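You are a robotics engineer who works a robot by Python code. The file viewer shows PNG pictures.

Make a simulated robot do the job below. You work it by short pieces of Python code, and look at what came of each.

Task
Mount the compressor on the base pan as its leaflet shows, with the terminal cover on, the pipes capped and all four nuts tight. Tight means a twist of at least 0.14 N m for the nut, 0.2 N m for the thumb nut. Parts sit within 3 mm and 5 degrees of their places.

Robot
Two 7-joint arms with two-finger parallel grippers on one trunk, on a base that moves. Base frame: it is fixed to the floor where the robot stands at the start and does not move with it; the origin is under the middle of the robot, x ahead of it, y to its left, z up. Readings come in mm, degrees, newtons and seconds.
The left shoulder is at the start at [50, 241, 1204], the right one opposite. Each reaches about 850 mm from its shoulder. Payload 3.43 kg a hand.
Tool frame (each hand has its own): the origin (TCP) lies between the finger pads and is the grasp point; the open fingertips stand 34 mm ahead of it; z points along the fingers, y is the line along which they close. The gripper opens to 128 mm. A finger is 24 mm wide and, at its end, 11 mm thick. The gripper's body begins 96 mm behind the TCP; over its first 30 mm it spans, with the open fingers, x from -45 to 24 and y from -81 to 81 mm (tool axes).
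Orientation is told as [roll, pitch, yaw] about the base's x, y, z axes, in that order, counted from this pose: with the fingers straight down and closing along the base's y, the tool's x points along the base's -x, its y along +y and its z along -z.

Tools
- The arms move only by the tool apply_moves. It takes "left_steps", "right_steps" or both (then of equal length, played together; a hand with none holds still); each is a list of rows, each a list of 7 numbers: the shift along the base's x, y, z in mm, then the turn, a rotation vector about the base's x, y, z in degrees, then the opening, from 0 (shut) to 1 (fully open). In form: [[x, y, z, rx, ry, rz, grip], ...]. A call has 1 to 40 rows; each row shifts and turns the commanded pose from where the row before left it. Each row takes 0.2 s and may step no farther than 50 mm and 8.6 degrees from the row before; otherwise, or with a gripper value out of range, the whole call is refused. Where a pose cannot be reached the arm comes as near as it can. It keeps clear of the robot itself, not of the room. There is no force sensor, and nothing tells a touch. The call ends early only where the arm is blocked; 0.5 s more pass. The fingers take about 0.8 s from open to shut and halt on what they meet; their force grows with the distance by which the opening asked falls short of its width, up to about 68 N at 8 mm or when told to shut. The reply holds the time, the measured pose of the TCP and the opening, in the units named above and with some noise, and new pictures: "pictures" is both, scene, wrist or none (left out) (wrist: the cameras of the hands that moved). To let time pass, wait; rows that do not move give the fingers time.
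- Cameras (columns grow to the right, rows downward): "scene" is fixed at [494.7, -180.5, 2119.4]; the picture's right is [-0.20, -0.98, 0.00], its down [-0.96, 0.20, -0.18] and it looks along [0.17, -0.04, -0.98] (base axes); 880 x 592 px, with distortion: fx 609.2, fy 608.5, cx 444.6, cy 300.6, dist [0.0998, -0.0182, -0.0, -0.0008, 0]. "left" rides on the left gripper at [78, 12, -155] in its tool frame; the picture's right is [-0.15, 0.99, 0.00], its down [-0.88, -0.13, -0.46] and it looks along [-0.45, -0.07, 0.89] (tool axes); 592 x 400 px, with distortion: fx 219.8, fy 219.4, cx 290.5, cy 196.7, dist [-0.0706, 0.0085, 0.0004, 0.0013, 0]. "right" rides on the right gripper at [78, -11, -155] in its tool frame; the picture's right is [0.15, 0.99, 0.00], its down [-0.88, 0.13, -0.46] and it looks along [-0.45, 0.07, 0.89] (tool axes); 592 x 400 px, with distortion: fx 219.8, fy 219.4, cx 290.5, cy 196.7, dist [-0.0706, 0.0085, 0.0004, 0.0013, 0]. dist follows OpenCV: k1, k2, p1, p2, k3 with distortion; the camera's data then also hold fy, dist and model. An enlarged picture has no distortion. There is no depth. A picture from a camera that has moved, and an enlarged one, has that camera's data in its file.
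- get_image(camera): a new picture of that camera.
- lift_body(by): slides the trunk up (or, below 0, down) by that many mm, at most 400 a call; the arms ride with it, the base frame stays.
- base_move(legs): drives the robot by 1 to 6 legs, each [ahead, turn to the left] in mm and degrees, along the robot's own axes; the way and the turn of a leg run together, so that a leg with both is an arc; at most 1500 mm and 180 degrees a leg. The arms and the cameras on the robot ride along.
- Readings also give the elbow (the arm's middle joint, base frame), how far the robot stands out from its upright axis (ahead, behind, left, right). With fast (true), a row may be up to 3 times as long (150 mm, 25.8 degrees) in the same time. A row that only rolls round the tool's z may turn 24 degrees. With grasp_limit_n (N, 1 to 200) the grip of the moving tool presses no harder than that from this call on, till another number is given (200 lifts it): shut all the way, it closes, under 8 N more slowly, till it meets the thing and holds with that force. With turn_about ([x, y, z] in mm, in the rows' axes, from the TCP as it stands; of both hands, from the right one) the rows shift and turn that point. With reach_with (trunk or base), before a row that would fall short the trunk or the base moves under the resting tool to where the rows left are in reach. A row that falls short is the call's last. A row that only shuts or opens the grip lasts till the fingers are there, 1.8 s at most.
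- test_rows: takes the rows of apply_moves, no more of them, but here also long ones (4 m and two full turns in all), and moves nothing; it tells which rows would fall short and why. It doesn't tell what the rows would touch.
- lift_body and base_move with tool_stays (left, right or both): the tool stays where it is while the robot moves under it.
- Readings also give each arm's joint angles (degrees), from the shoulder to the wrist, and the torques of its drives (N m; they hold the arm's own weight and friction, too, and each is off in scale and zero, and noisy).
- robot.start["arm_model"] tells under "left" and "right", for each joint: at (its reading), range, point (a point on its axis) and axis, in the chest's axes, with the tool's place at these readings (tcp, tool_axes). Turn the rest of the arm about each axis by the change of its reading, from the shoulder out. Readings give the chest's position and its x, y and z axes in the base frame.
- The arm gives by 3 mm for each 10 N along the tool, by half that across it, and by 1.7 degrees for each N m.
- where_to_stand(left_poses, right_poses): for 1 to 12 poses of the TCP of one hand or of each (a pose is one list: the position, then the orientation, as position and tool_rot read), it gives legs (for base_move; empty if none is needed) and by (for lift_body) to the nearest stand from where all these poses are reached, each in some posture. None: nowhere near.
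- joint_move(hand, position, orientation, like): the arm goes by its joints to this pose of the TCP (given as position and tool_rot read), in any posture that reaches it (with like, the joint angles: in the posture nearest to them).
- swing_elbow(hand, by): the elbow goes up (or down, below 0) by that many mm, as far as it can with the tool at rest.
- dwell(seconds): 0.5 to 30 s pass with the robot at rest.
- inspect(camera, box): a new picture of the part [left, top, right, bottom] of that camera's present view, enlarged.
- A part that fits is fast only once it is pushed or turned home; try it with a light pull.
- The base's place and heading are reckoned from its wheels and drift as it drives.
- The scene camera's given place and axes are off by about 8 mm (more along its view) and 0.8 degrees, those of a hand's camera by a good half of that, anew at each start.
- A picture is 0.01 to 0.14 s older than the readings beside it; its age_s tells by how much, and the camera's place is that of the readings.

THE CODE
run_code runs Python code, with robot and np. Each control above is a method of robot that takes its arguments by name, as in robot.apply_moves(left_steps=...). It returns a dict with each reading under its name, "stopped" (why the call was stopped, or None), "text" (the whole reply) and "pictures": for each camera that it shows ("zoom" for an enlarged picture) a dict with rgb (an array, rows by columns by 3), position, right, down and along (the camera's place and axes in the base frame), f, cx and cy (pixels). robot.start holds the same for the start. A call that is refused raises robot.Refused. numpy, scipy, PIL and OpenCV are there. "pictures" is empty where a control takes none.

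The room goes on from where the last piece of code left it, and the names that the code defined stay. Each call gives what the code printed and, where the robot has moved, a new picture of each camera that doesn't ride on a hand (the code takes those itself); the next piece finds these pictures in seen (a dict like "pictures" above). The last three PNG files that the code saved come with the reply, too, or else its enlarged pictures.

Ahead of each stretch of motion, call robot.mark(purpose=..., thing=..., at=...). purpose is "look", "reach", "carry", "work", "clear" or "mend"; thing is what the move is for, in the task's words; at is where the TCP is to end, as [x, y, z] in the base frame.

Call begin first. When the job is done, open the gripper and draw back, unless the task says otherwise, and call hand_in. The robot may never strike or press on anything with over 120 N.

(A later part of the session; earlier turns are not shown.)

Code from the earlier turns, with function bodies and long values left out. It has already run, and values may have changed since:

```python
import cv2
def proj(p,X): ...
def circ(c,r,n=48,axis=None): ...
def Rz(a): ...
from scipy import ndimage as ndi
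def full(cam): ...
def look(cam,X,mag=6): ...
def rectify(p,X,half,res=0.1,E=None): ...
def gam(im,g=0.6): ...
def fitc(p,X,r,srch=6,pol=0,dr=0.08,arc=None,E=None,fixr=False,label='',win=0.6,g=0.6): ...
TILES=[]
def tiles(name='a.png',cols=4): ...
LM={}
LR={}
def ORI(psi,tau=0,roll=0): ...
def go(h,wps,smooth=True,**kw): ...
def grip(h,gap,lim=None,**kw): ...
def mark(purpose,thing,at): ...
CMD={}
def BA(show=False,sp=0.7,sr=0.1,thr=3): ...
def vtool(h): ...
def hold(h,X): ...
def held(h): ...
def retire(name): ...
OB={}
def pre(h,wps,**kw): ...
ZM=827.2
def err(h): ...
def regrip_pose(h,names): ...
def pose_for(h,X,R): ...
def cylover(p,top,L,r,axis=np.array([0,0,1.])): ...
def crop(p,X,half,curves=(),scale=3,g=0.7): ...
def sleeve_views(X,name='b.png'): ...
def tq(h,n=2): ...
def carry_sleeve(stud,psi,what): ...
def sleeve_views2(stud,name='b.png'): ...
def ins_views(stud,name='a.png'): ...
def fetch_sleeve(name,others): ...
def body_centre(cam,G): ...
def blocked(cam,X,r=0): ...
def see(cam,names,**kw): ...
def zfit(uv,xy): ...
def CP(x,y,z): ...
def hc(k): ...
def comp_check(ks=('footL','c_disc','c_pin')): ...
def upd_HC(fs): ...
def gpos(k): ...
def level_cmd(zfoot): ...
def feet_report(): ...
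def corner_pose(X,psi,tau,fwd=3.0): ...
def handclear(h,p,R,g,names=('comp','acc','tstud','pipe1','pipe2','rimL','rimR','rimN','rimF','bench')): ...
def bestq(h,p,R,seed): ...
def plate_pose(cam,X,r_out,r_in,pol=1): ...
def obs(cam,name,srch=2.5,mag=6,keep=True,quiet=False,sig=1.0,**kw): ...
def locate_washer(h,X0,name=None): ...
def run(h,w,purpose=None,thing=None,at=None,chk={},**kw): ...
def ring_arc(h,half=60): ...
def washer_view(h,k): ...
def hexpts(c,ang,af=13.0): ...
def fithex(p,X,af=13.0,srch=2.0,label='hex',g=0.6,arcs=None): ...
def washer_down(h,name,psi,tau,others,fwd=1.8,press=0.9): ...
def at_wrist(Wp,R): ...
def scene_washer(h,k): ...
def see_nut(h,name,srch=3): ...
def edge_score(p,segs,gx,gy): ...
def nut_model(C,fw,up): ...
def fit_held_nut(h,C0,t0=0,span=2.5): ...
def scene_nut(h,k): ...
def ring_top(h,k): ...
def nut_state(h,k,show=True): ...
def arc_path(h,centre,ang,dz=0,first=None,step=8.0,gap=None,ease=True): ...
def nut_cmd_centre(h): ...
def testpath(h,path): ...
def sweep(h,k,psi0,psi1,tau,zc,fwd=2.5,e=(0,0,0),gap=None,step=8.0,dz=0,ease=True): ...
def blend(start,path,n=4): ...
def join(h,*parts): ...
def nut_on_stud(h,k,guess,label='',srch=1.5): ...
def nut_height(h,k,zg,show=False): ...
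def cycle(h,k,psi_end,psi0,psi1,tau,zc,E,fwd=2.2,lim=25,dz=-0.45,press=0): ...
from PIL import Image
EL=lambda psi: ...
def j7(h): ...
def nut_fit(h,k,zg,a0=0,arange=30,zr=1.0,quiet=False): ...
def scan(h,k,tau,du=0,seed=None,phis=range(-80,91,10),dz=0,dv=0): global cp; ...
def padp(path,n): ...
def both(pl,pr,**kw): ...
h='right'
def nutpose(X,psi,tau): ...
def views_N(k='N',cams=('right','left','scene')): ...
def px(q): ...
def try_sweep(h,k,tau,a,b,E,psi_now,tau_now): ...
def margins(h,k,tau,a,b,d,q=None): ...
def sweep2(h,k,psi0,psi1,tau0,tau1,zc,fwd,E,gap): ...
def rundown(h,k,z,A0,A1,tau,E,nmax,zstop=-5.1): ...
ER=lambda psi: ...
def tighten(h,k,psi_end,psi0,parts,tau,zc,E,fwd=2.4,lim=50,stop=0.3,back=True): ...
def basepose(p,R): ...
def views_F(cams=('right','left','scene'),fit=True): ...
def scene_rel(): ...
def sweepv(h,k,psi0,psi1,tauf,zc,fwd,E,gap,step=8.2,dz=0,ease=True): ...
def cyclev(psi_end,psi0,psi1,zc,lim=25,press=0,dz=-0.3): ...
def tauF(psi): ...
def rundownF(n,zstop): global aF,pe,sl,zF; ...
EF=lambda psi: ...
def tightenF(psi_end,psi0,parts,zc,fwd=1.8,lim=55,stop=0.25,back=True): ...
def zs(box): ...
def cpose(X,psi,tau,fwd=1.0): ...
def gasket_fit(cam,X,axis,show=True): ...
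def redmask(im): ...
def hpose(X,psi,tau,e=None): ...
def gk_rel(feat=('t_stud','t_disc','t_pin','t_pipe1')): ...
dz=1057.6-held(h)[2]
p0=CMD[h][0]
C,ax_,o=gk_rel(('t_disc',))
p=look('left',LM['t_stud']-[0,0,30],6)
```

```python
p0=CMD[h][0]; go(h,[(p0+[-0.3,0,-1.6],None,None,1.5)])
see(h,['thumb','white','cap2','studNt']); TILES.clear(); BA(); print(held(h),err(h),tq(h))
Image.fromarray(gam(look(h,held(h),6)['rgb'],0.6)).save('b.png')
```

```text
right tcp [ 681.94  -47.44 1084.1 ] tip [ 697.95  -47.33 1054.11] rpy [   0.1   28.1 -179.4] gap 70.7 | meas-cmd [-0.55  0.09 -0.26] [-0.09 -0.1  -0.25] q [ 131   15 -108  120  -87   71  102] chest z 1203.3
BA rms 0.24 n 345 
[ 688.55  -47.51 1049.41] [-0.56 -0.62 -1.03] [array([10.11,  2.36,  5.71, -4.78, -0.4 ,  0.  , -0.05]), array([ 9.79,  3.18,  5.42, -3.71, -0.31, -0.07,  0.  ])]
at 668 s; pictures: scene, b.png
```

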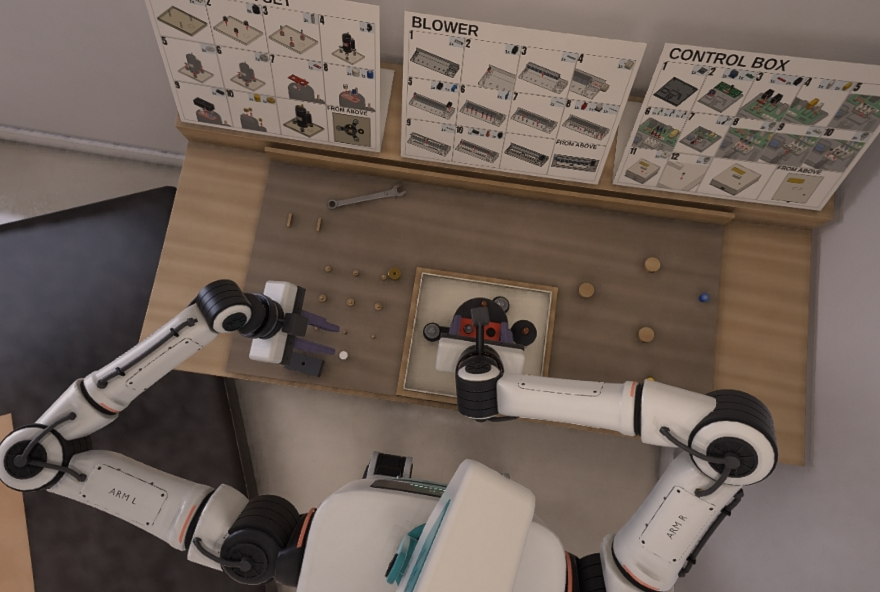

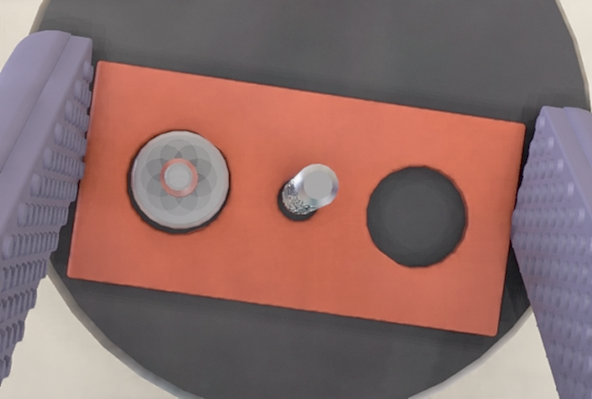

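```python
p0=CMD[h][0]; go(h,[(p0+[0,0,-1.6],None,None,1.5)])
see(h,['thumb','white','cap2','studNt']); TILES.clear(); BA(); print(held(h),err(h),tq(h))
Image.fromarray(gam(look(h,held(h),6)['rgb'],0.6)).save('b.png')
```

```text
right tcp [ 681.88  -47.56 1084.  ] tip [ 697.89  -47.28 1054.01] rpy [  -0.2   28.1 -179.4] gap 70.7 | meas-cmd [-0.61 -0.04  1.24] [ 0.18 -0.1  -0.11] q [ 131   15 -108  120  -87   70  102] chest z 1203.3
BA rms 0.24 n 349 
[ 688.52  -47.64 1049.35] [-0.62 -0.79  0.48] [array([ 9.79,  3.18,  5.42, -3.71, -0.31, -0.07,  0.  ]), array([ 8.49,  0.99,  4.34, -3.47,  0.05,  0.  ,  0.  ])]
at 668 s; pictures: scene, b.png
```

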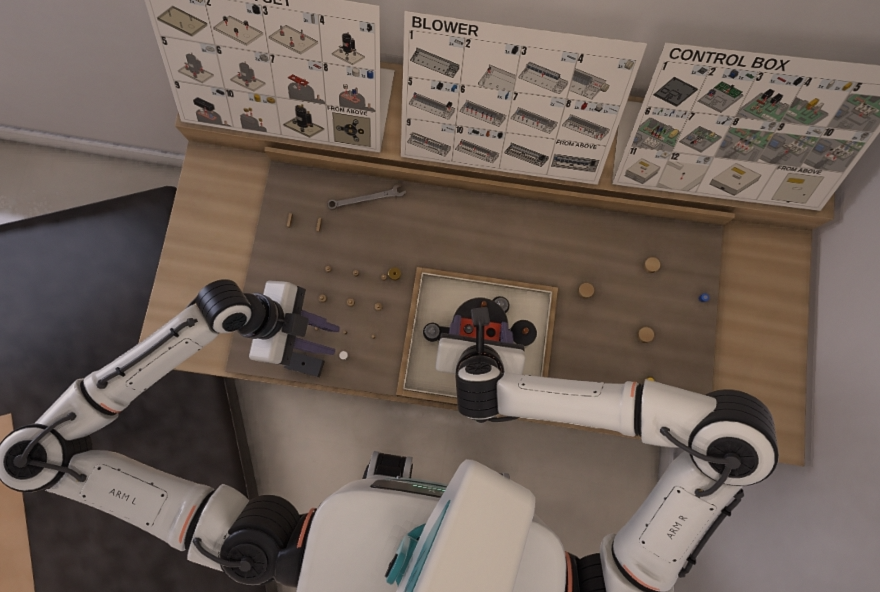

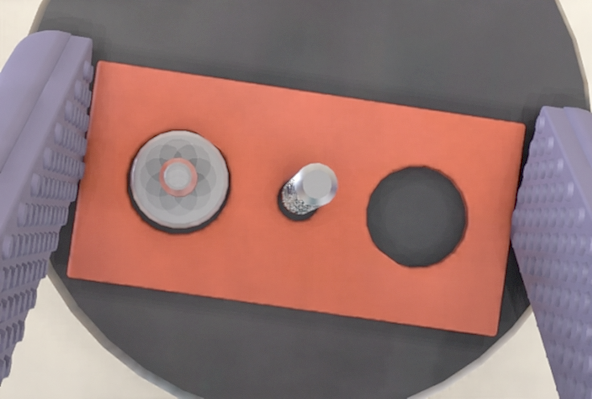

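```python
ZT=1048.0; TILES.clear()
B0=np.array([867,-510,ZM+14]); ps=look('scene',B0,8); im,e1,e2,n=rectify(ps,B0,25,0.08); Image.fromarray(gam(im,0.6)).save('a.png'); print(n)
p=look(h,B0,6); Image.fromarray(crop(p,B0,60,[],5,0.6)).save('b.png')
```

```text
312
at 668 s; pictures: a.png, b.png
```

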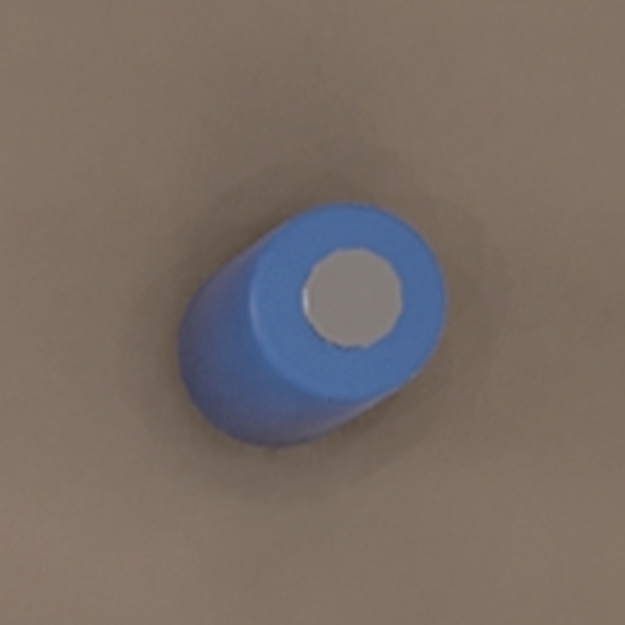

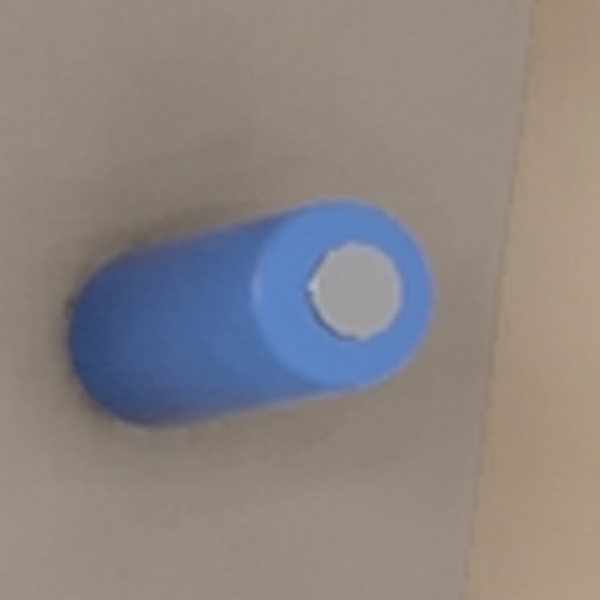

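```python
TILES.clear(); LM['blue']=np.array([868.2,-513.2,ZM+14.6]); LR['blue']=(4.0,dict(dr=0.05,win=0.3))
obs('scene','blue'); obs(h,'blue'); BA(); print(LM['blue']); TILES.clear()
OB['comp']=('cyl',np.array([700.3,-47.3]),52,852.5,ZT); OB['tstud']=('cyl',np.array([688.6,-47.5]),3,857,1089.5); OB['pipe1']=('cyl',np.array([732.0,-47.0]),5,857,1079.5); OB['pipe2']=('cyl',np.array([701.3,-127.5]),5,857,1057.5); OB['acc']=('cyl',np.array([701.0,-127.3]),24.5,835,1027)
BL=LM['blue']; TB=-22; PB=212
pR,RR_,_=CMD[h]; ph,Rh=cpose([BL[0],BL[1],ZM+26],PB,TB,3)
w=[(pR+[-3,0,52],RR_,82,22),([770,-240,1125],ORI(190,-25),60),([850,-470,960],ORI(208,-22),32),(ph,Rh,30,15)]
t=pre(h,w); assert 'every row' in t['text']
mark('clear','gasket',w[0][0]); grip(h,80,lim=200)
Image.fromarray(gam(look(h,held(h),6)['rgb'],0.6)).save('b.png')
run(h,w,'reach','blue part (overload protector)',cpose([BL[0],BL[1],ZM+4.5],PB,TB,3)[0])
obs(h,'blue'); see(h,['cap2']); BA(); BL=LM['blue']; tp,tR=vtool(h); print(BL,'corner',Rz(180-PB)@(tp+tR@[-11.5,0,34]-BL),err(h))
ps=look('scene',[688,-47,1050],8); TILES.append(cv2.resize(gam(rectify(ps,np.array([688.5,-47.5,1050]),45,0.15)[0],0.6),(290,290),interpolation=cv2.INTER_AREA)); tiles('a.png')
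```

```text
363 scene blue d [-0.02  0.24] r 3.98 sd 0.02 n 90 w 46 
364 right blue d [ 0.16 -1.1 ] r 3.98 sd 0.03 n 87 w 52 
BA rms 0.24 n 351 
[ 867.65 -512.24  847.7 ]
near: fing-comp -0.7@0, fing-tstud 8.6@4, fing-acc 21.2@0, fing-pipe2 23.0@0 of 22
  ik err 0.0 margin 23 end q [  93   59 -115   57  -60   54  -43]
22 rows: every row is in reach
right tcp [ 681.57  -45.86 1082.7 ] tip [ 697.64  -45.61 1052.74] rpy [  -0.1   28.2 -179.3] gap 80.1 | meas-cmd [-0.92  1.66 -0.06] [ 0.09 -0.2  -0.05] q [ 131   15 -108  120  -87   71  102] chest z 1203.2
near: fing-comp -0.7@0, fing-tstud 8.6@4, fing-acc 21.2@0, fing-pipe2 23.0@0 of 22
  ik err 0.0 margin 23 end q [  92   59 -115   57  -60   55  -43]
22 rows: every row is in reach
right tcp [ 864.78 -515.93  892.5 ] tip [ 875.69 -509.06  861.04] rpy [   0.    22.3 -147.8] gap 29.8 | meas-cmd [ 1.43 -1.   -0.63] [ 0.16 -0.25  0.2 ] q [  92   59 -114   58  -61   55  -44] chest z 1200.7
365 right blue d [-0.98  0.24] r 3.97 sd 0.04 n 90 w 78 
cap2 hidden
BA rms 0.24 n 352 
[ 867.3  -511.92  848.16] corner [-3.21 -2.05  9.59] [ 0.54 -1.67  0.45]
at 674 s; pictures: scene, b.png, a.png
```

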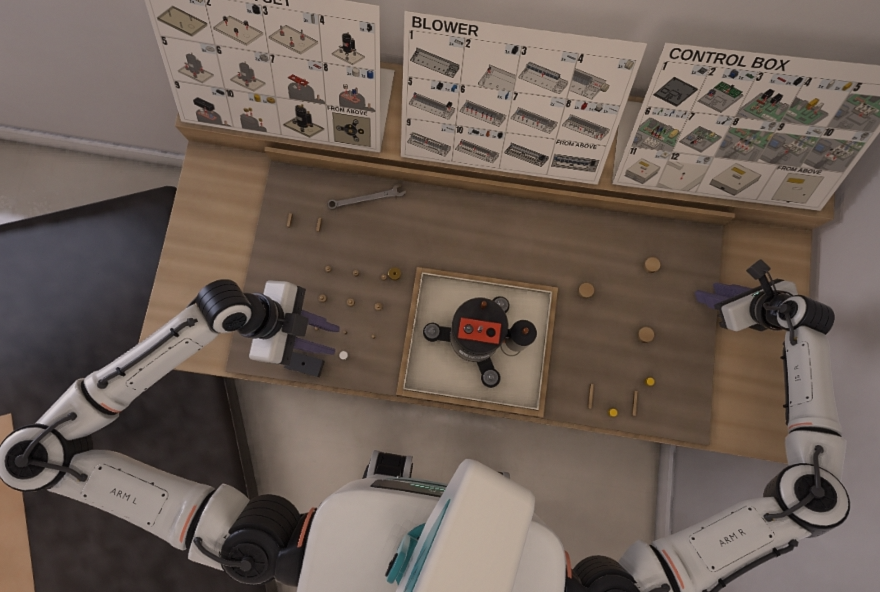

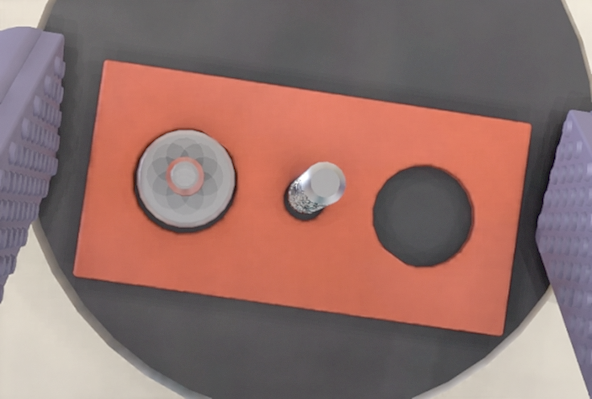

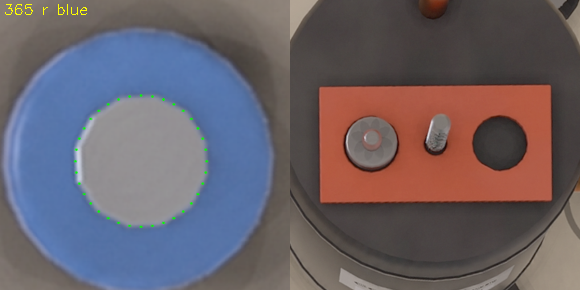

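```python
pw,Rw=cpose([BL[0],BL[1],ZM+4.5],PB,TB,3); e=err(h)
w=[(pw-e+[0,0,8],Rw,25,8),(pw-e,None,None,5)]; run(h,w,'reach','blue part (overload protector)',pw)
TILES.clear(); obs(h,'blue'); BA(); tp,tR=vtool(h); print('corner',Rz(180-PB)@(tp+tR@[-11.5,0,34]-LM['blue']),err(h))
B1=LM['blue'].copy(); retire('blue'); grip(h,0,lim=18)
B1[2]=ZM+14.8; p=look(h,B1,6); f=fitc(p,B1,4.0,srch=2.5,dr=0.05,win=0.3,label='spot'); f2=fitc(p,f['C']-[0,0,0.6],7.9,srch=0.8,dr=0.04,win=0.4,label='rim'); print(f['C']-B1,f['r'],f2['C']-f['C'],f2['r'])
hold(h,f['C']); tp,tR=vtool(h); print('in tool',(held(h)-tp)@tR)
# the seat, from the scene camera
for nm,X,r_ in (('g_hole2',np.array([688.8,-67.5,ZT+2]),8.6),):
    LM[nm]=X; LR[nm]=(r_,dict(dr=0.03)); f=obs('scene',nm,keep=False); LM[nm]=f['C'].copy(); print(f['C'])
f=fitc(look('scene',LM['t_stud'],8),LM['t_stud'],2.15,srch=2,label='stud',**LR['t_stud'][1]); print('stud',f['C']); f=fitc(look('scene',LM['t_disc'],8),LM['t_disc'],8,srch=2,label='disc',**LR['t_disc'][1]); print('disc',f['C'])
tiles('a.png',3)
```

```text
near: fing-bench 4.1@6 of 6
  ik err 0.0 margin 33 end q [  90   59 -114   57  -60   52  -44]
6 rows: every row is in reach
right tcp [ 861.98 -512.38  869.9 ] tip [ 872.9  -505.5   838.44] rpy [   0.    22.3 -147.8] gap 24.6 | meas-cmd [-0.47  0.56 -1.28] [ 0.16 -0.25  0.2 ] q [  89   59 -114   57  -60   52  -44] chest z 1200.7
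366 right blue d [0.76 0.94] r 3.93 sd 0.02 n 90 w 88 
BA rms 0.24 n 353 
corner [ -3.14   1.58 -14.45] [-0.34 -0.27 -1.43]
right tcp [ 862.1  -512.12  870.  ] tip [ 872.99 -505.52  838.48] rpy [   0.4   22.  -147.7] gap 15.0 | meas-cmd [-0.35  0.82 -1.18] [-0.31 -0.2   0.15] q [  89   59 -114   58  -61   52  -44] chest z 1200.7
[-1.46  0.38  0.  ] 3.9796498118362758 [-0.04  0.09 -0.6 ] 8.065743525482501
in tool [-4.33 -0.33 24.09]
367 scene g_hole2 d [ 0.32 -0.22] r 8.57 sd 0.05 n 90 w 118 
[ 689.12  -67.72 1050.  ]
stud [ 689.51  -47.63 1090.1 ]
disc [ 688.77  -27.74 1053.58]
at 677 s; pictures: scene, a.png
```

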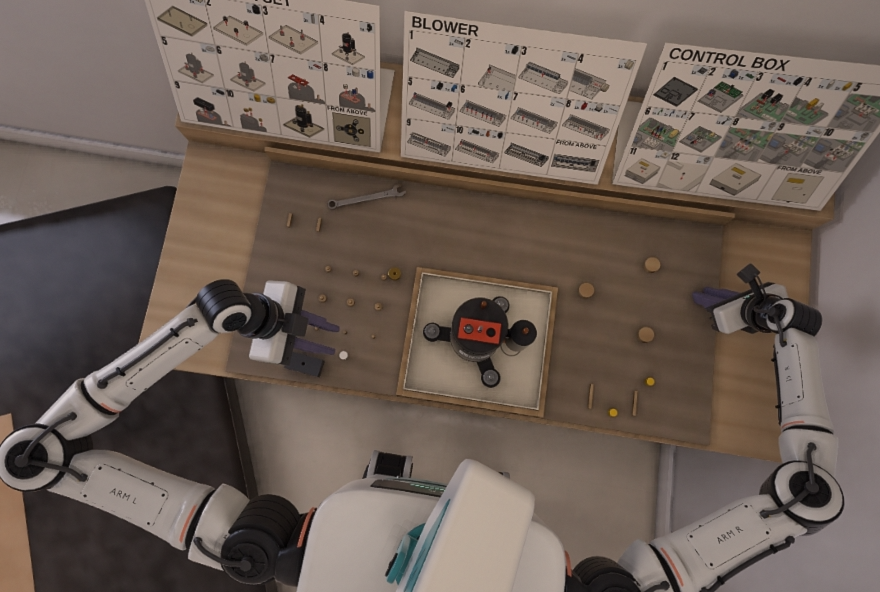

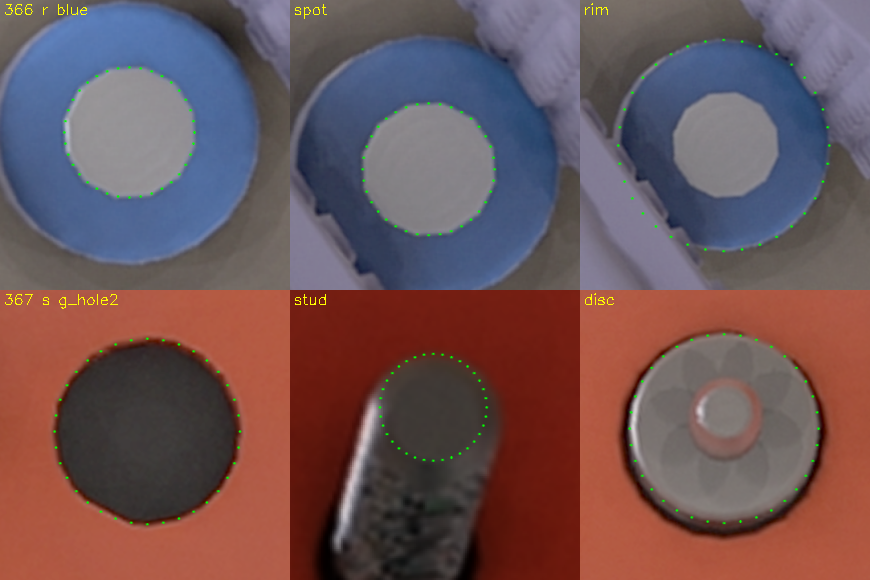

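```python
H2=np.array([688.7,-67.7,ZT]); e0=[-0.5,0,-1.0]; PB2=270
w=[(CMD[h][0]+[-4,3,30],None,None,16),(*hpose([830,-420,980],225,TB,e0),None),(*hpose([730,-200,1105],258,TB,e0),None),(*hpose([690,-90,1095],PB2,TB,e0),None,20),(*hpose(H2+[0,0,14.8+7],PB2,TB,e0),None,9)]
run(h,w,'carry','blue part into the gasket',hpose(H2+[0,0,14.8],PB2,TB,[0,0,0])[0])
Image.fromarray(full(h)['rgb']).save('b.png'); Image.fromarray(gam(look(h,held(h)+[0,12,0],6)['rgb'],0.6)).save('a.png')
```

```text
near: fing-tstud 3.8@24, fing-bench 4.1@0, fing-comp 10.9@24, fing-pipe1 15.4@24 of 24
  ik err 0.0 margin 32 end q [ 117   36 -102  108  -59   67  -23]
24 rows: every row is in reach
right tcp [ 690.87  -73.02 1094.1 ] tip [ 690.86  -60.29 1062.58] rpy [ -0.1  22.  -90.2] gap 15.0 | meas-cmd [ 1.34 -0.31 -0.66] [ 0.    0.09 -0.16] q [ 118   36 -104  108  -59   66  -24] chest z 1202.7
at 682 s; pictures: scene, b.png, a.png
```

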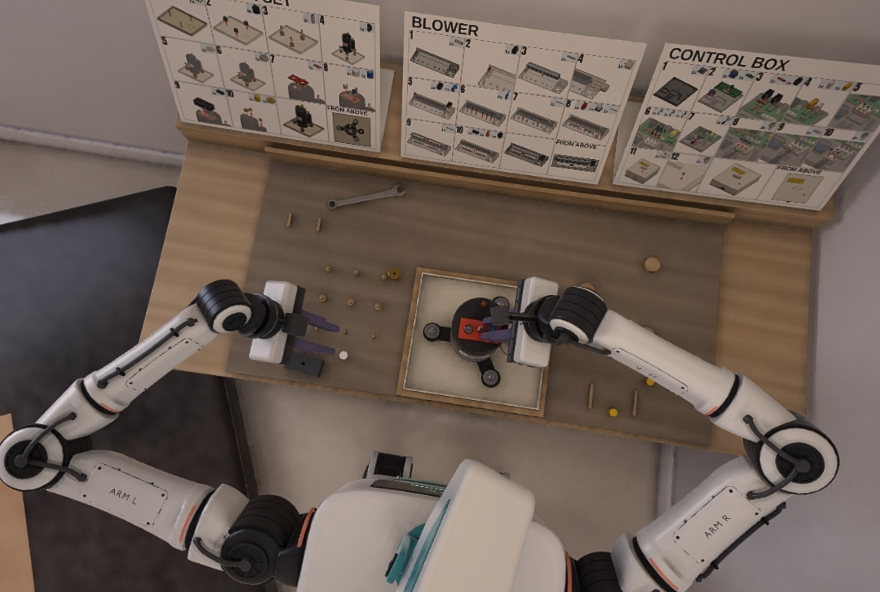

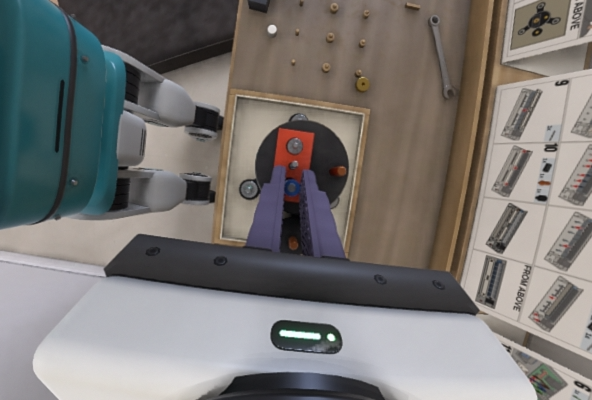

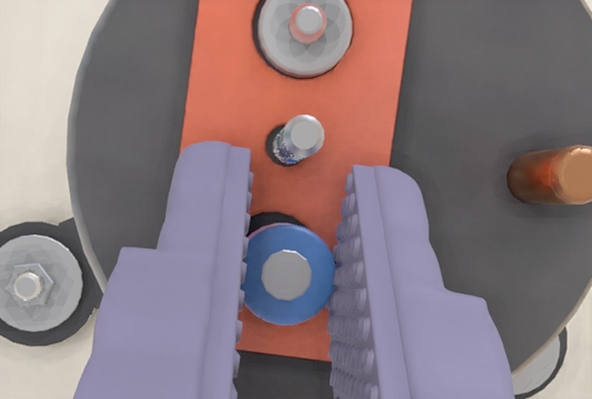

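```python
def edge_pts(p,X0,dirv,nrm,ts,srch=3.0,chan=lambda f:f[...,0]-f[...,1],sign=0):
    """offsets along nrm of the strongest edge, at the points X0+t*dirv"""
    im=chan(p['rgb'].astype(np.float32)); im=ndi.gaussian_filter(im,0.8); s=np.arange(-srch,srch+1e-6,0.05); out=[]
    for t in ts:
        uv=np.array([proj(p,X0+t*dirv+x*nrm) for x in s[[0,len(s)//2,-1]]]); U=np.interp(s,s[[0,len(s)//2,-1]],uv[:,0]); V=np.interp(s,s[[0,len(s)//2,-1]],uv[:,1])
        v=ndi.map_coordinates(im,[V,U],order=1); g=ndi.gaussian_filter1d(v,3,order=1); g=np.abs(g) if sign==0 else sign*g; out.append(s[g.argmax()])
    return np.array(out)
U_=np.array([1.,0,0]); V_=np.array([0,1.,0])
def blue_rel():
    TILES.clear(); p=look(h,held(h)+[0,8,0],6); G=np.array([688.7,-47.6,ZT+2]); ts=np.arange(3,16,1.5)
    a=edge_pts(p,G-18*U_,V_,U_,ts,sign=1); b=edge_pts(p,G+18*U_,V_,U_,ts,sign=-1); c=edge_pts(p,G-36*V_,U_,V_,np.arange(-4,4.1,1),sign=1)
    uc=G[0]+(np.median(a)+np.median(b))/2+0.0075*29; vc=G[1]-20+np.median(c)
    f=fitc(p,held(h),4.0,srch=2,dr=0.05,win=0.3,label='spot'); d=fitc(p,LM['t_stud'],2.15,srch=2,label='stud',**LR['t_stud'][1])
    print('edges',np.median(a),np.median(b),np.median(c),'hole',uc,vc,'spot',f['C'],f['r'],'stud',d['C'],err(h),tq(h,1)); return f['C']-[uc,vc,ZT+14.8]
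see(h,['thumb','white','studNt']); BA(); d_=blue_rel(); print(d_); tiles('a.png')
```

```text
BA rms 0.24 n 356 
edges -0.20000000000000995 -0.20000000000000995 -0.1000000000000103 hole 688.7175 -67.7 spot [ 690.61  -68.85 1068.88] 3.9654722165831426 stud [ 689.12  -47.55 1090.1 ] [ 1.46 -1.23 -1.92] [array([12.16, -1.43,  7.72, -2.86,  0.08, -0.37,  0.02])]
[ 1.89 -1.15  6.08]
at 682 s; pictures: a.png
```

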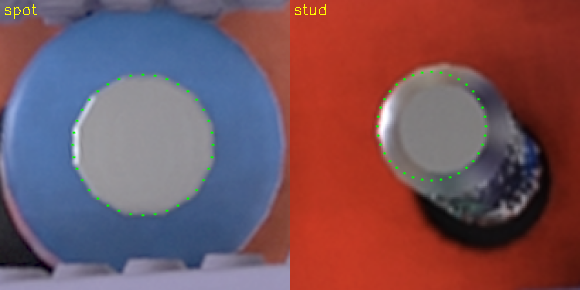

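```python
go(h,[(CMD[h][0]+[-d_[0],-d_[1],-2.8],None,None,2)])
see(h,['thumb','white','studNt']); BA(); d_=blue_rel(); print(d_)
ps=look('scene',held(h),8); TILES.append(cv2.resize(crop(ps,held(h),80,[],4,0.6),(290,290),interpolation=cv2.INTER_AREA)); tiles('a.png')
```

```text
right tcp [ 688.72  -71.79 1091.2 ] tip [ 688.7   -59.05 1059.68] rpy [ -0.1  22.  -90.2] gap 15.0 | meas-cmd [ 1.08 -0.22 -0.76] [ 0.    0.09 -0.16] q [ 118   36 -104  108  -59   66  -23] chest z 1202.7
BA rms 0.24 n 359 
edges -0.20000000000000995 -0.15000000000001013 -0.3000000000000096 hole 688.7425000000001 -67.9 spot [ 688.5   -68.38 1066.91] 3.965322532827569 stud [ 689.16  -47.62 1090.1 ] [ 1.22 -1.92 -1.03] [array([11.67,  0.09,  7.49, -3.4 ,  0.11, -0.34, -0.06])]
[-0.24 -0.48  4.11]
at 683 s; pictures: scene, a.png
```

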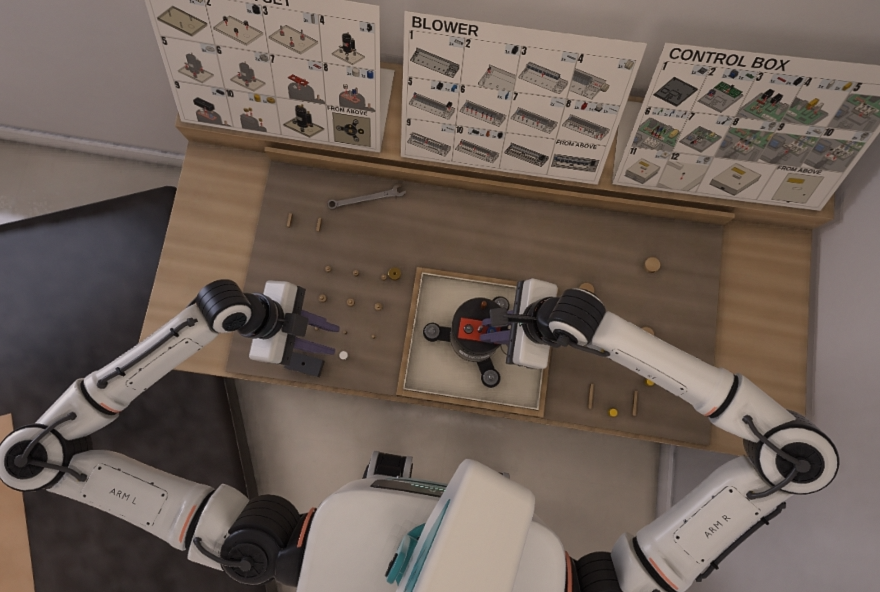

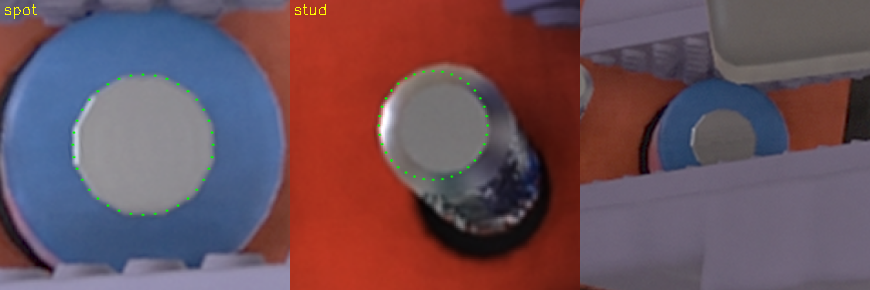

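```python
p0=CMD[h][0]; go(h,[(p0+[0.2,0.55,-1.5],None,None,1.5),(p0+[0.2,0.55,-5.2],None,None,1.8)])
see(h,['thumb','white','studNt']); BA(); d_=blue_rel(); print(d_)
ps=look('scene',held(h),8); TILES.append(cv2.resize(crop(ps,held(h),80,[],4,0.6),(290,290),interpolation=cv2.INTER_AREA)); tiles('a.png')
```

```text
right tcp [ 687.7   -71.63 1086.9 ] tip [ 687.64  -58.84 1055.4 ] rpy [ -0.1  22.1 -90. ] gap 15.0 | meas-cmd [-0.14 -0.61  0.14] [0.1  0.09 0.04] q [ 118   36 -104  109  -60   65  -23] chest z 1202.8
BA rms 0.25 n 362 
edges -0.45000000000000906 -0.6000000000000085 -0.25000000000000977 hole 688.3925 -67.85000000000001 spot [ 688.22  -67.58 1061.65] 3.966458785982745 stud [ 688.76  -47.84 1090.1 ] [ 0.7  -1.74 -1.13] [array([11.19, -0.9 ,  6.5 , -1.41,  0.31, -0.04,  0.03])]
[-0.17  0.27 -1.15]
at 685 s; pictures: scene, a.png
```

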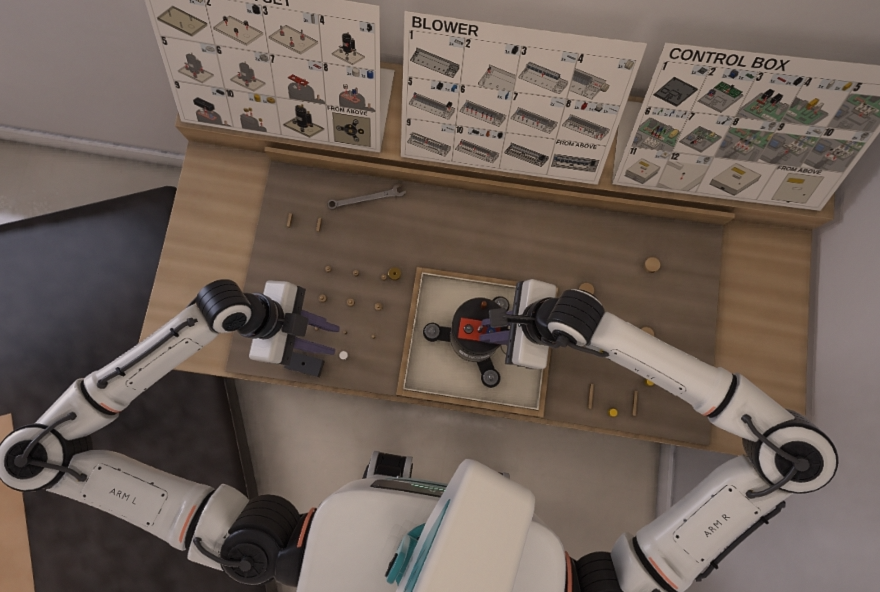

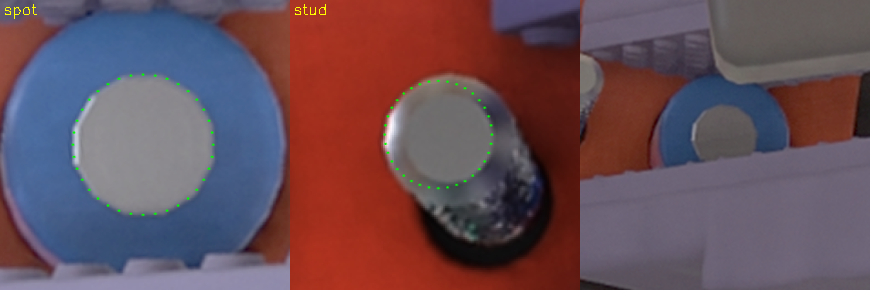

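```python
pR,RR_,_=CMD[h]; C2=LM['cap2']; PC=235
OB['strips']=('box',(585,-305,0),(655,-290,ZM+10)); OB['strips2']=('box',(585,-402,0),(655,-388,ZM+10))
ph,Rh=cpose([C2[0],C2[1],ZM+32],PC,TB,3)
w=[(pR-RR_[:,2]*30+[0,0,8],RR_,24,14),([690,-200,1125],ORI(262,TB),28),([680,-390,1000],ORI(240,TB),28),(ph,Rh,28,18)]
t=pre(h,w); assert 'every row' in t['text']
mark('clear','blue part',w[0][0]); grip(h,23,lim=200); d_=blue_rel(); print(d_)
run(h,w,'reach','yellow pipe cap',cpose([C2[0],C2[1],ZM+5],PC,TB,3)[0])
see(h,['cap2','cap1']); BA()
ps=look('scene',[688,-47,1050],8); Image.fromarray(gam(rectify(ps,np.array([688.5,-47.5,1050]),45,0.15)[0],0.6)).save('b.png'); tiles('a.png')
```

```text
near: fing-comp 2.9@0, fing-tstud 8.2@0, fing-pipe1 9.3@0, fing-strips2 22.3@19 of 19
  ik err 0.0 margin 23 end q [ 109   92 -124  111  -82   58  -40]
19 rows: every row is in reach
right tcp [ 687.55  -71.79 1086.8 ] tip [ 687.58  -59.   1055.3 ] rpy [  0.1  22.1 -89.9] gap 22.6 | meas-cmd [-0.29 -0.78  0.04] [ 0.1  -0.09  0.06] q [ 118   36 -104  109  -60   65  -23] chest z 1202.7
edges 0.09999999999998899 -0.1000000000000103 0.2999999999999883 hole 688.9175 -67.30000000000001 spot [ 688.68  -67.12 1061.18] 3.9539943506610036 stud [ 689.4   -47.39 1090.1 ] [ 1.08 -1.37 -1.6 ] [array([10.87, -1.26,  6.39, -2.32,  0.15, -0.12, -0.03])]
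[-0.23  0.18 -1.62]
near: fing-comp 2.9@0, fing-tstud 8.2@0, fing-pipe1 9.3@0, fing-strips2 22.3@19 of 19
  ik err 0.0 margin 23 end q [ 109   92 -124  111  -82   58  -40]
19 rows: every row is in reach
right tcp [ 670.77 -421.98  899.3 ] tip [ 678.1  -411.63  867.75] rpy [   0.1   21.9 -125. ] gap 27.6 | meas-cmd [ 0.62 -0.42  0.17] [-0.14 -0.02 -0.04] q [ 103   92 -119  111  -82   58  -40] chest z 1203.0
BA rms 0.24 n 364
at 690 s; pictures: scene, b.png, a.png
```

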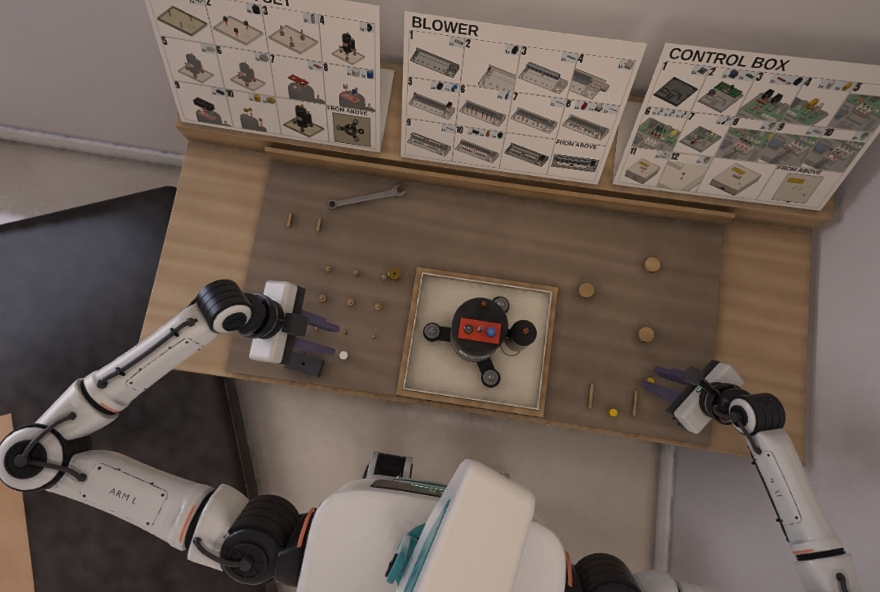

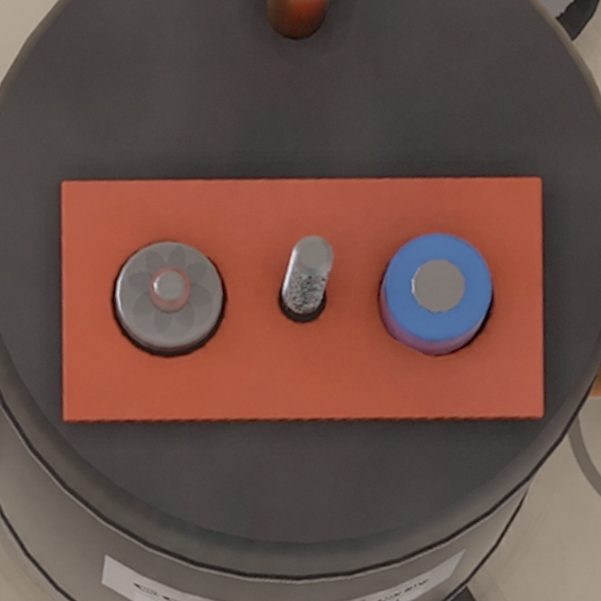

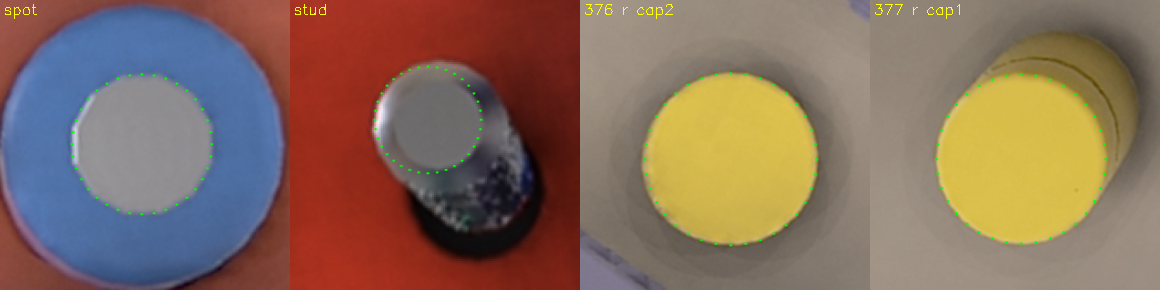

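```python
h='left'; W=LM['white']; TW=25; TILES.clear()
ph,Rh=cpose([W[0],W[1],ZM+24],-90,TW,3); e=err(h); print(e)
w=[(ph+[2,3,35],Rh,28),(ph,Rh,28,15)]
run(h,w,'reach','white terminal cap',cpose([W[0],W[1],ZM+3],-90,TW,3)[0],grasp_limit_n=200)
see(h,['white','cover','thumb']); BA(); W=LM['white']; e=err(h); print(W,e)
pw,Rw=cpose([W[0],W[1],ZM+3],-90,TW,3)
run(h,[(pw-e+[0,0,8],Rw,25,9),(pw-e,None,None,5)])
see(h,['white','cover']); BA(); tp,tR=vtool(h); print('corner',Rz(90)@(tp+tR@[11.5,0,34]-LM['white']),err(h))
tiles('a.png',5); p=look(h,W,6); Image.fromarray(crop(p,W-[0,0,5],130,[],3,0.7)).save('b.png')
```

```text
[ 0.17 -0.92 -0.22]
near: fing-pegs 12.4@7, fing-bench 24.0@7 of 7
  ik err 0.0 margin 20 end q [  98   77 -119  123  101  -54  -53]
7 rows: every row is in reach
left tcp [622.36 222.75 891.2 ] tip [622.24 208.22 860.46] rpy [ -0.2 -25.3 -90. ] gap 27.9 | meas-cmd [-0.76  0.    0.23] [-0.3   0.18 -0.08] q [  95   78 -116  123  100  -55  -54] chest z 1203.0
BA rms 0.25 n 367 
[623.09 215.81 844.94] [-0.65  0.6  -0.55]
near: fing-bench 3.6@5, fing-pegs 4.4@5, fing-cover 22.5@5 of 5
  ik err 0.0 margin 21 end q [  93   76 -117  121   99  -52  -54]
5 rows: every row is in reach
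left tcp [622.53 223.45 871.1 ] tip [622.41 208.92 840.36] rpy [ -0.2 -25.3 -90. ] gap 25.0 | meas-cmd [-1.21  1.29  0.58] [-0.3   0.18 -0.08] q [  93   76 -119  121   99  -51  -54] chest z 1205.0
BA rms 0.25 n 369 
corner [-2.69  0.98 -9.42] [0.38 0.48 0.65]
at 693 s; pictures: scene, a.png, b.png
```

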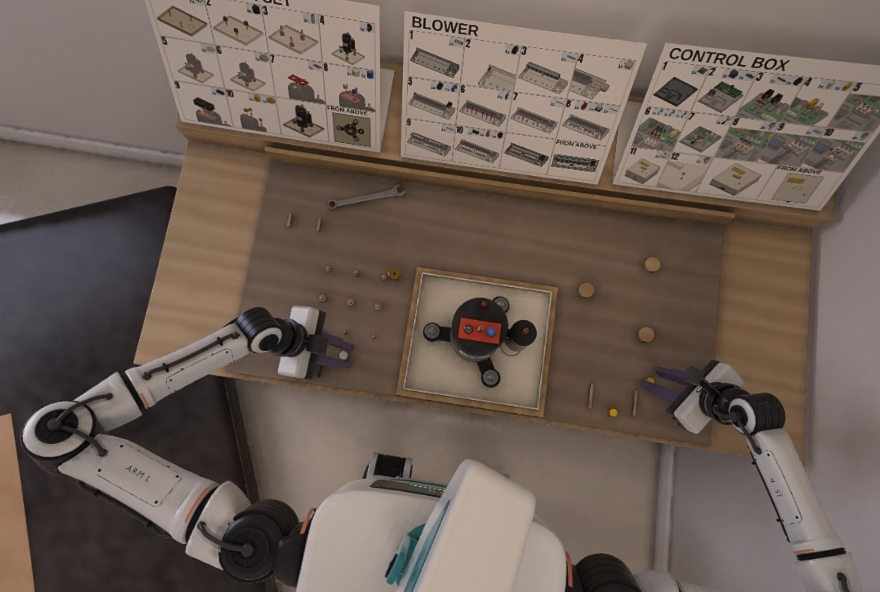

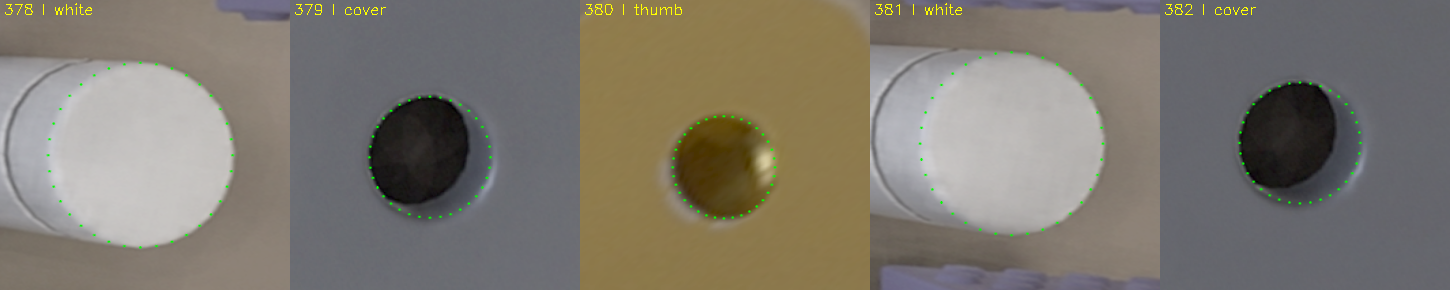

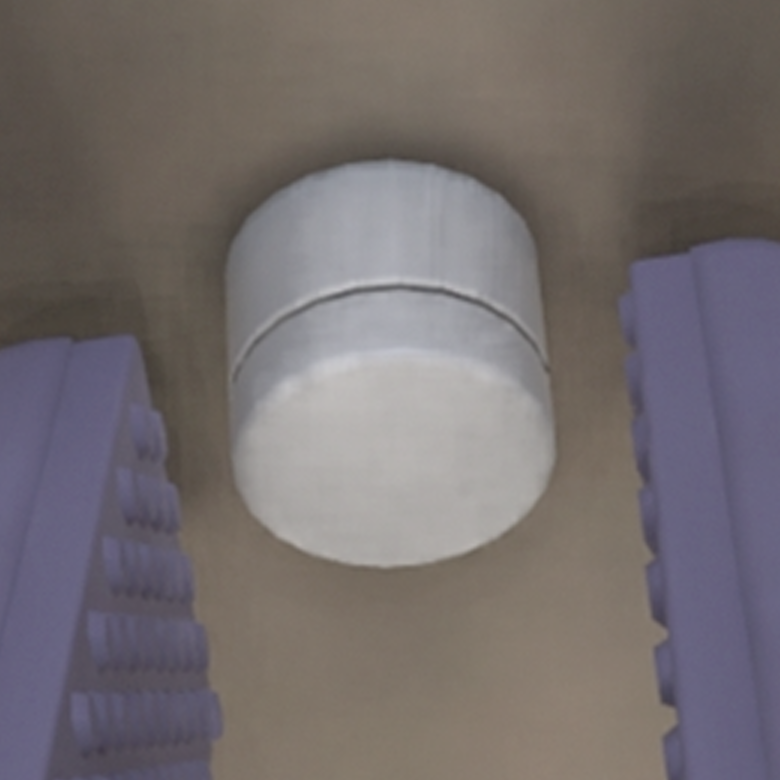

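```python
W1=LM['white'].copy(); retire('white'); grip(h,0,lim=30); TILES.clear(); see(h,['cover','thumb']); BA(); TILES.clear()
p=look(h,W1,6); f=fitc(p,W1,8.4,srch=2,dr=0.03,pol=1,label='hand'); ps=look('scene',W1,8); fs=fitc(ps,W1,8.4,srch=2,dr=0.03,pol=1,label='scene'); print(f['C']-W1,f['r'],fs['C']-W1,fs['r'])
hold(h,f['C']); tp,tR=vtool(h); print('in tool',(held(h)-tp)@tR); tiles('a.png')
HW=13.6; PIN=np.array([688.5,-27.7,1060.3]); e0=[0,0,0]
w=[(CMD[h][0]+[0,0,35],None,None,18),(*hpose([650,150,1030],-90,TW,e0),None),(*hpose([684,20,1100],-90,TW,e0),None,30),(*hpose(PIN+[0,6,HW+18],-90,TW,e0),None,14),(*hpose(PIN+[0,0,HW+6],-90,TW,e0),None,7)]
run(h,w,'carry','white cap onto the terminal pin',hpose([PIN[0],PIN[1],1053+HW],-90,TW,e0)[0])
Image.fromarray(np.hstack([gam(look(h,PIN+[0,0,5],6)['rgb'],0.6),cv2.resize(crop(look('scene',PIN,8),PIN+[0,-8,10],130,[],3,0.6),(400,400),interpolation=cv2.INTER_AREA)])).save('b.png')
```

```text
left tcp [622.34 223.38 871.1 ] tip [622.22 208.85 840.36] rpy [ -0.2 -25.3 -90. ] gap 15.9 | meas-cmd [-1.4   1.22  0.58] [-0.3   0.18 -0.08] q [  93   76 -119  121   99  -51  -54] chest z 1205.0
BA rms 0.24 n 371 
[ 0.06 -0.49  0.  ] 8.521445721711022 [ 0.31 -0.19  0.  ] 8.39701788277654
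in tool [ 4.65 -0.87 26.84]
near: fing-bench 3.6@0, fing-tstud 4.5@18, fing-pegs 8.6@0, fing-pipe1 18.7@18, fing-cover 22.5@0, fing-comp 22.5@18 of 18
  ik err 0.0 margin 19 end q [115  31 -99 105 120 -65 -20]
18 rows: every row is in reach
left tcp [ 687.21  -19.95 1106.9 ] tip [ 687.15  -34.37 1076.11] rpy [ -0.1 -25.1 -90. ] gap 15.9 | meas-cmd [-2.16  0.63  0.71] [-0.1   0.09 -0.04] q [ 117   31 -100  105  121  -64  -20] chest z 1202.2
Traceback (most recent call last):
  File "code201", line 7, in <module>
    Image.fromarray(np.hstack([gam(look(h,PIN+[0,0,5],6)['rgb'],0.6),cv2.resize(crop(look('scene',PIN,8),PIN+[0,-8,10],130,[],3,0.6),(400,400),interpolation=cv2.INTER_AREA)])).save('b.png')
                    ~~~~~~~~~^^^^^^^^^^^^^^^^^^^^^^^^^^^^^^^^^^^^^^^^^^^^^^^^^^^^^^^^^^^^^^^^^^^^^^^^^^^^^^^^^^^^^^^^^^^^^^^^^^^^^^^^^^^^^^^^^^^^^^^^^^^^^^^^^^^^^^^^^^^^^^^^^
ValueError: all the input array dimensions except for the concatenation axis must match exactly, but along dimension 0, the array at index 0 has size 399 and the array at index 1 has size 400
at 698 s; pictures: scene, a.png
```

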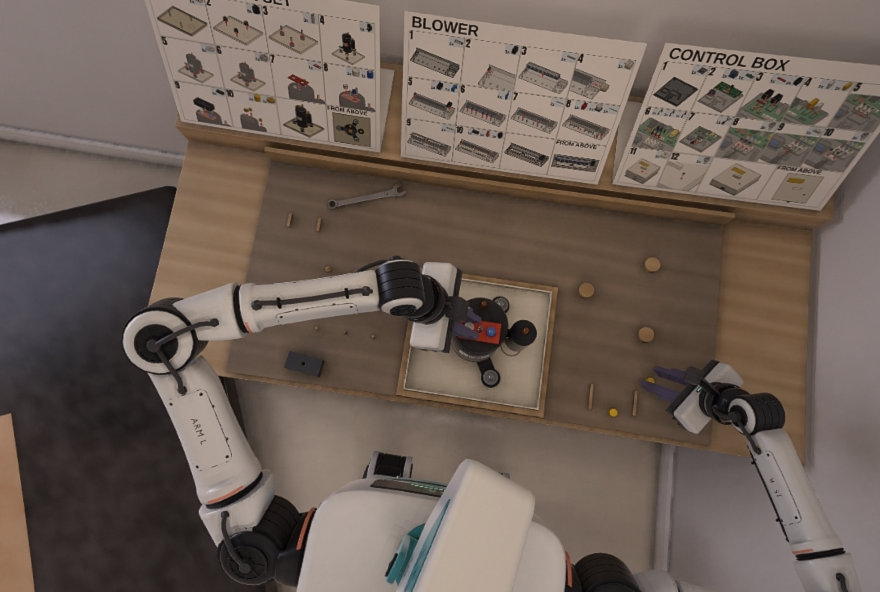

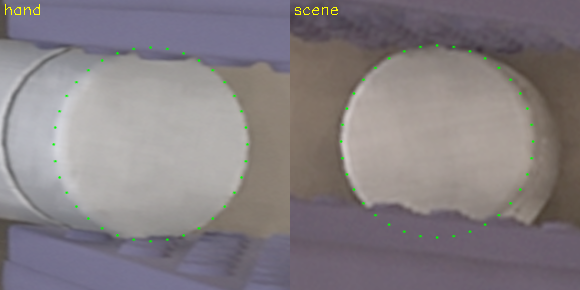

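```python
def sq(p,X,r,segs=[],g=0.6,n=450): return cv2.resize(crop(p,X,r,segs,3,g),(n,n),interpolation=cv2.INTER_AREA)
TILES.clear(); p=look(h,PIN+[0,0,5],6); ps=look('scene',PIN,8); C=held(h)
Image.fromarray(np.hstack([sq(p,PIN+[0,0,4],150,[circ(C,8.4),circ(C-[0,0,HW],8.4),circ(LM['t_disc'],8),circ(LM['t_pin'],2.2)],n=600),sq(ps,PIN+[0,-8,10],130,[circ(C,8.4)],n=600)])).save('b.png'); print(C-PIN)
```

```text
[ 0.57  0.34 19.01]
at 698 s; pictures: b.png
```

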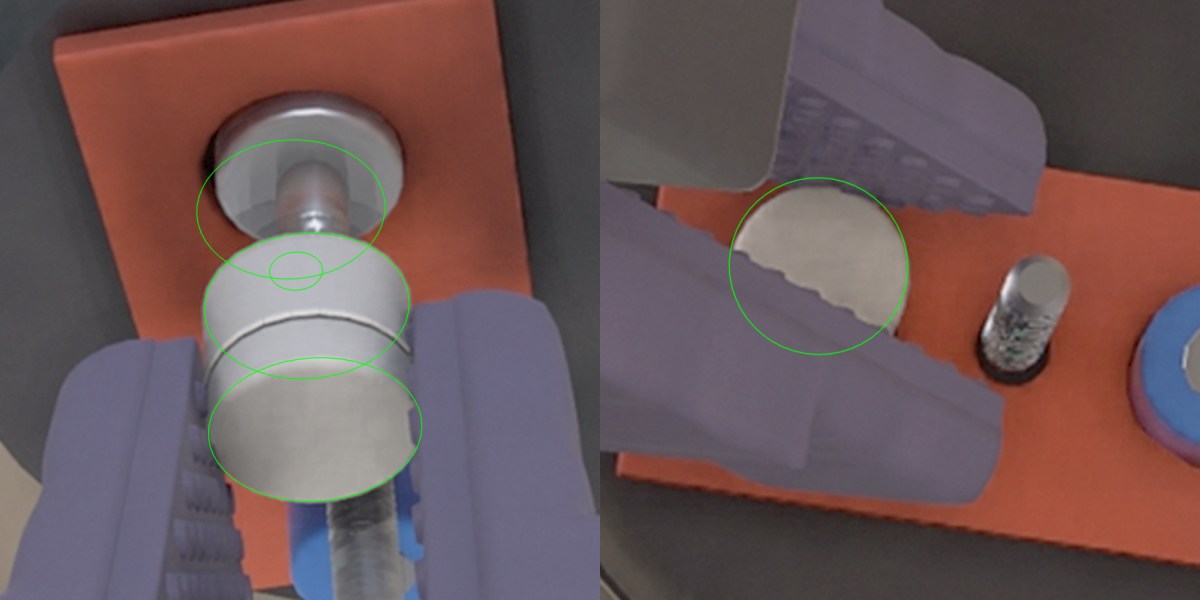

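```python
from scipy.optimize import least_squares
LM['t_disc']=np.array([688.9,-27.7,1052.0]); LM['t_pin']=np.array([688.9,-27.7,1059.5]); PIN=LM['t_pin']
def two_view(h,ref,rr,rtop,off=(0,0,0),arc_ref=None,arc_top=None,kw={},srch=3):
    """held part's top relative to the world: own camera sees a fixed circle, scene camera sees the held top"""
    TILES.clear(); C=held(h); p=look(h,0.5*(ref+C),6); ps=look('scene',C,8)
    a=fitc(p,ref+np.array(off),rr,srch=srch,dr=0.03,arc=arc_ref,label='ref',**kw); t=fitc(p,C,rtop,srch=0.8,dr=0.02,label='top',fixr=True); s=fitc(ps,C,rtop,srch=2,dr=0.02,arc=arc_top,label='scene top',fixr=True)
    C=t['C']
    def res(d): return np.r_[(np.array(proj(p,ref-d))-a['uv'])/6,(np.array(proj(ps,C+d))-s['uv'])/4.5,d*0.03]
    d=least_squares(res,np.zeros(3)); print('hand offset',d.x,'res',d.fun[:4],'r %.2f sd %.2f %.2f %.2f'%(a['r'],a['sd'],t['sd'],s['sd']),'top-ref',C+d.x-ref,tq(h,1)); return C+d.x-ref,d.x
d_,dh=two_view(h,LM['t_disc'],8.0,8.4,off=(1.2,2.5,0),kw=dict(pol=1)); tiles('a.png')
```

```text
hand offset [-1.06 -0.1   1.6 ] res [-0.08 -0.01 -0.03  0.07] r 7.95 sd 0.04 0.09 0.06 top-ref [-0.93  0.15 28.91] [array([ 8.69,  0.05,  8.31, -1.77,  0.04,  0.45,  0.12])]
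at 698 s; pictures: a.png
```

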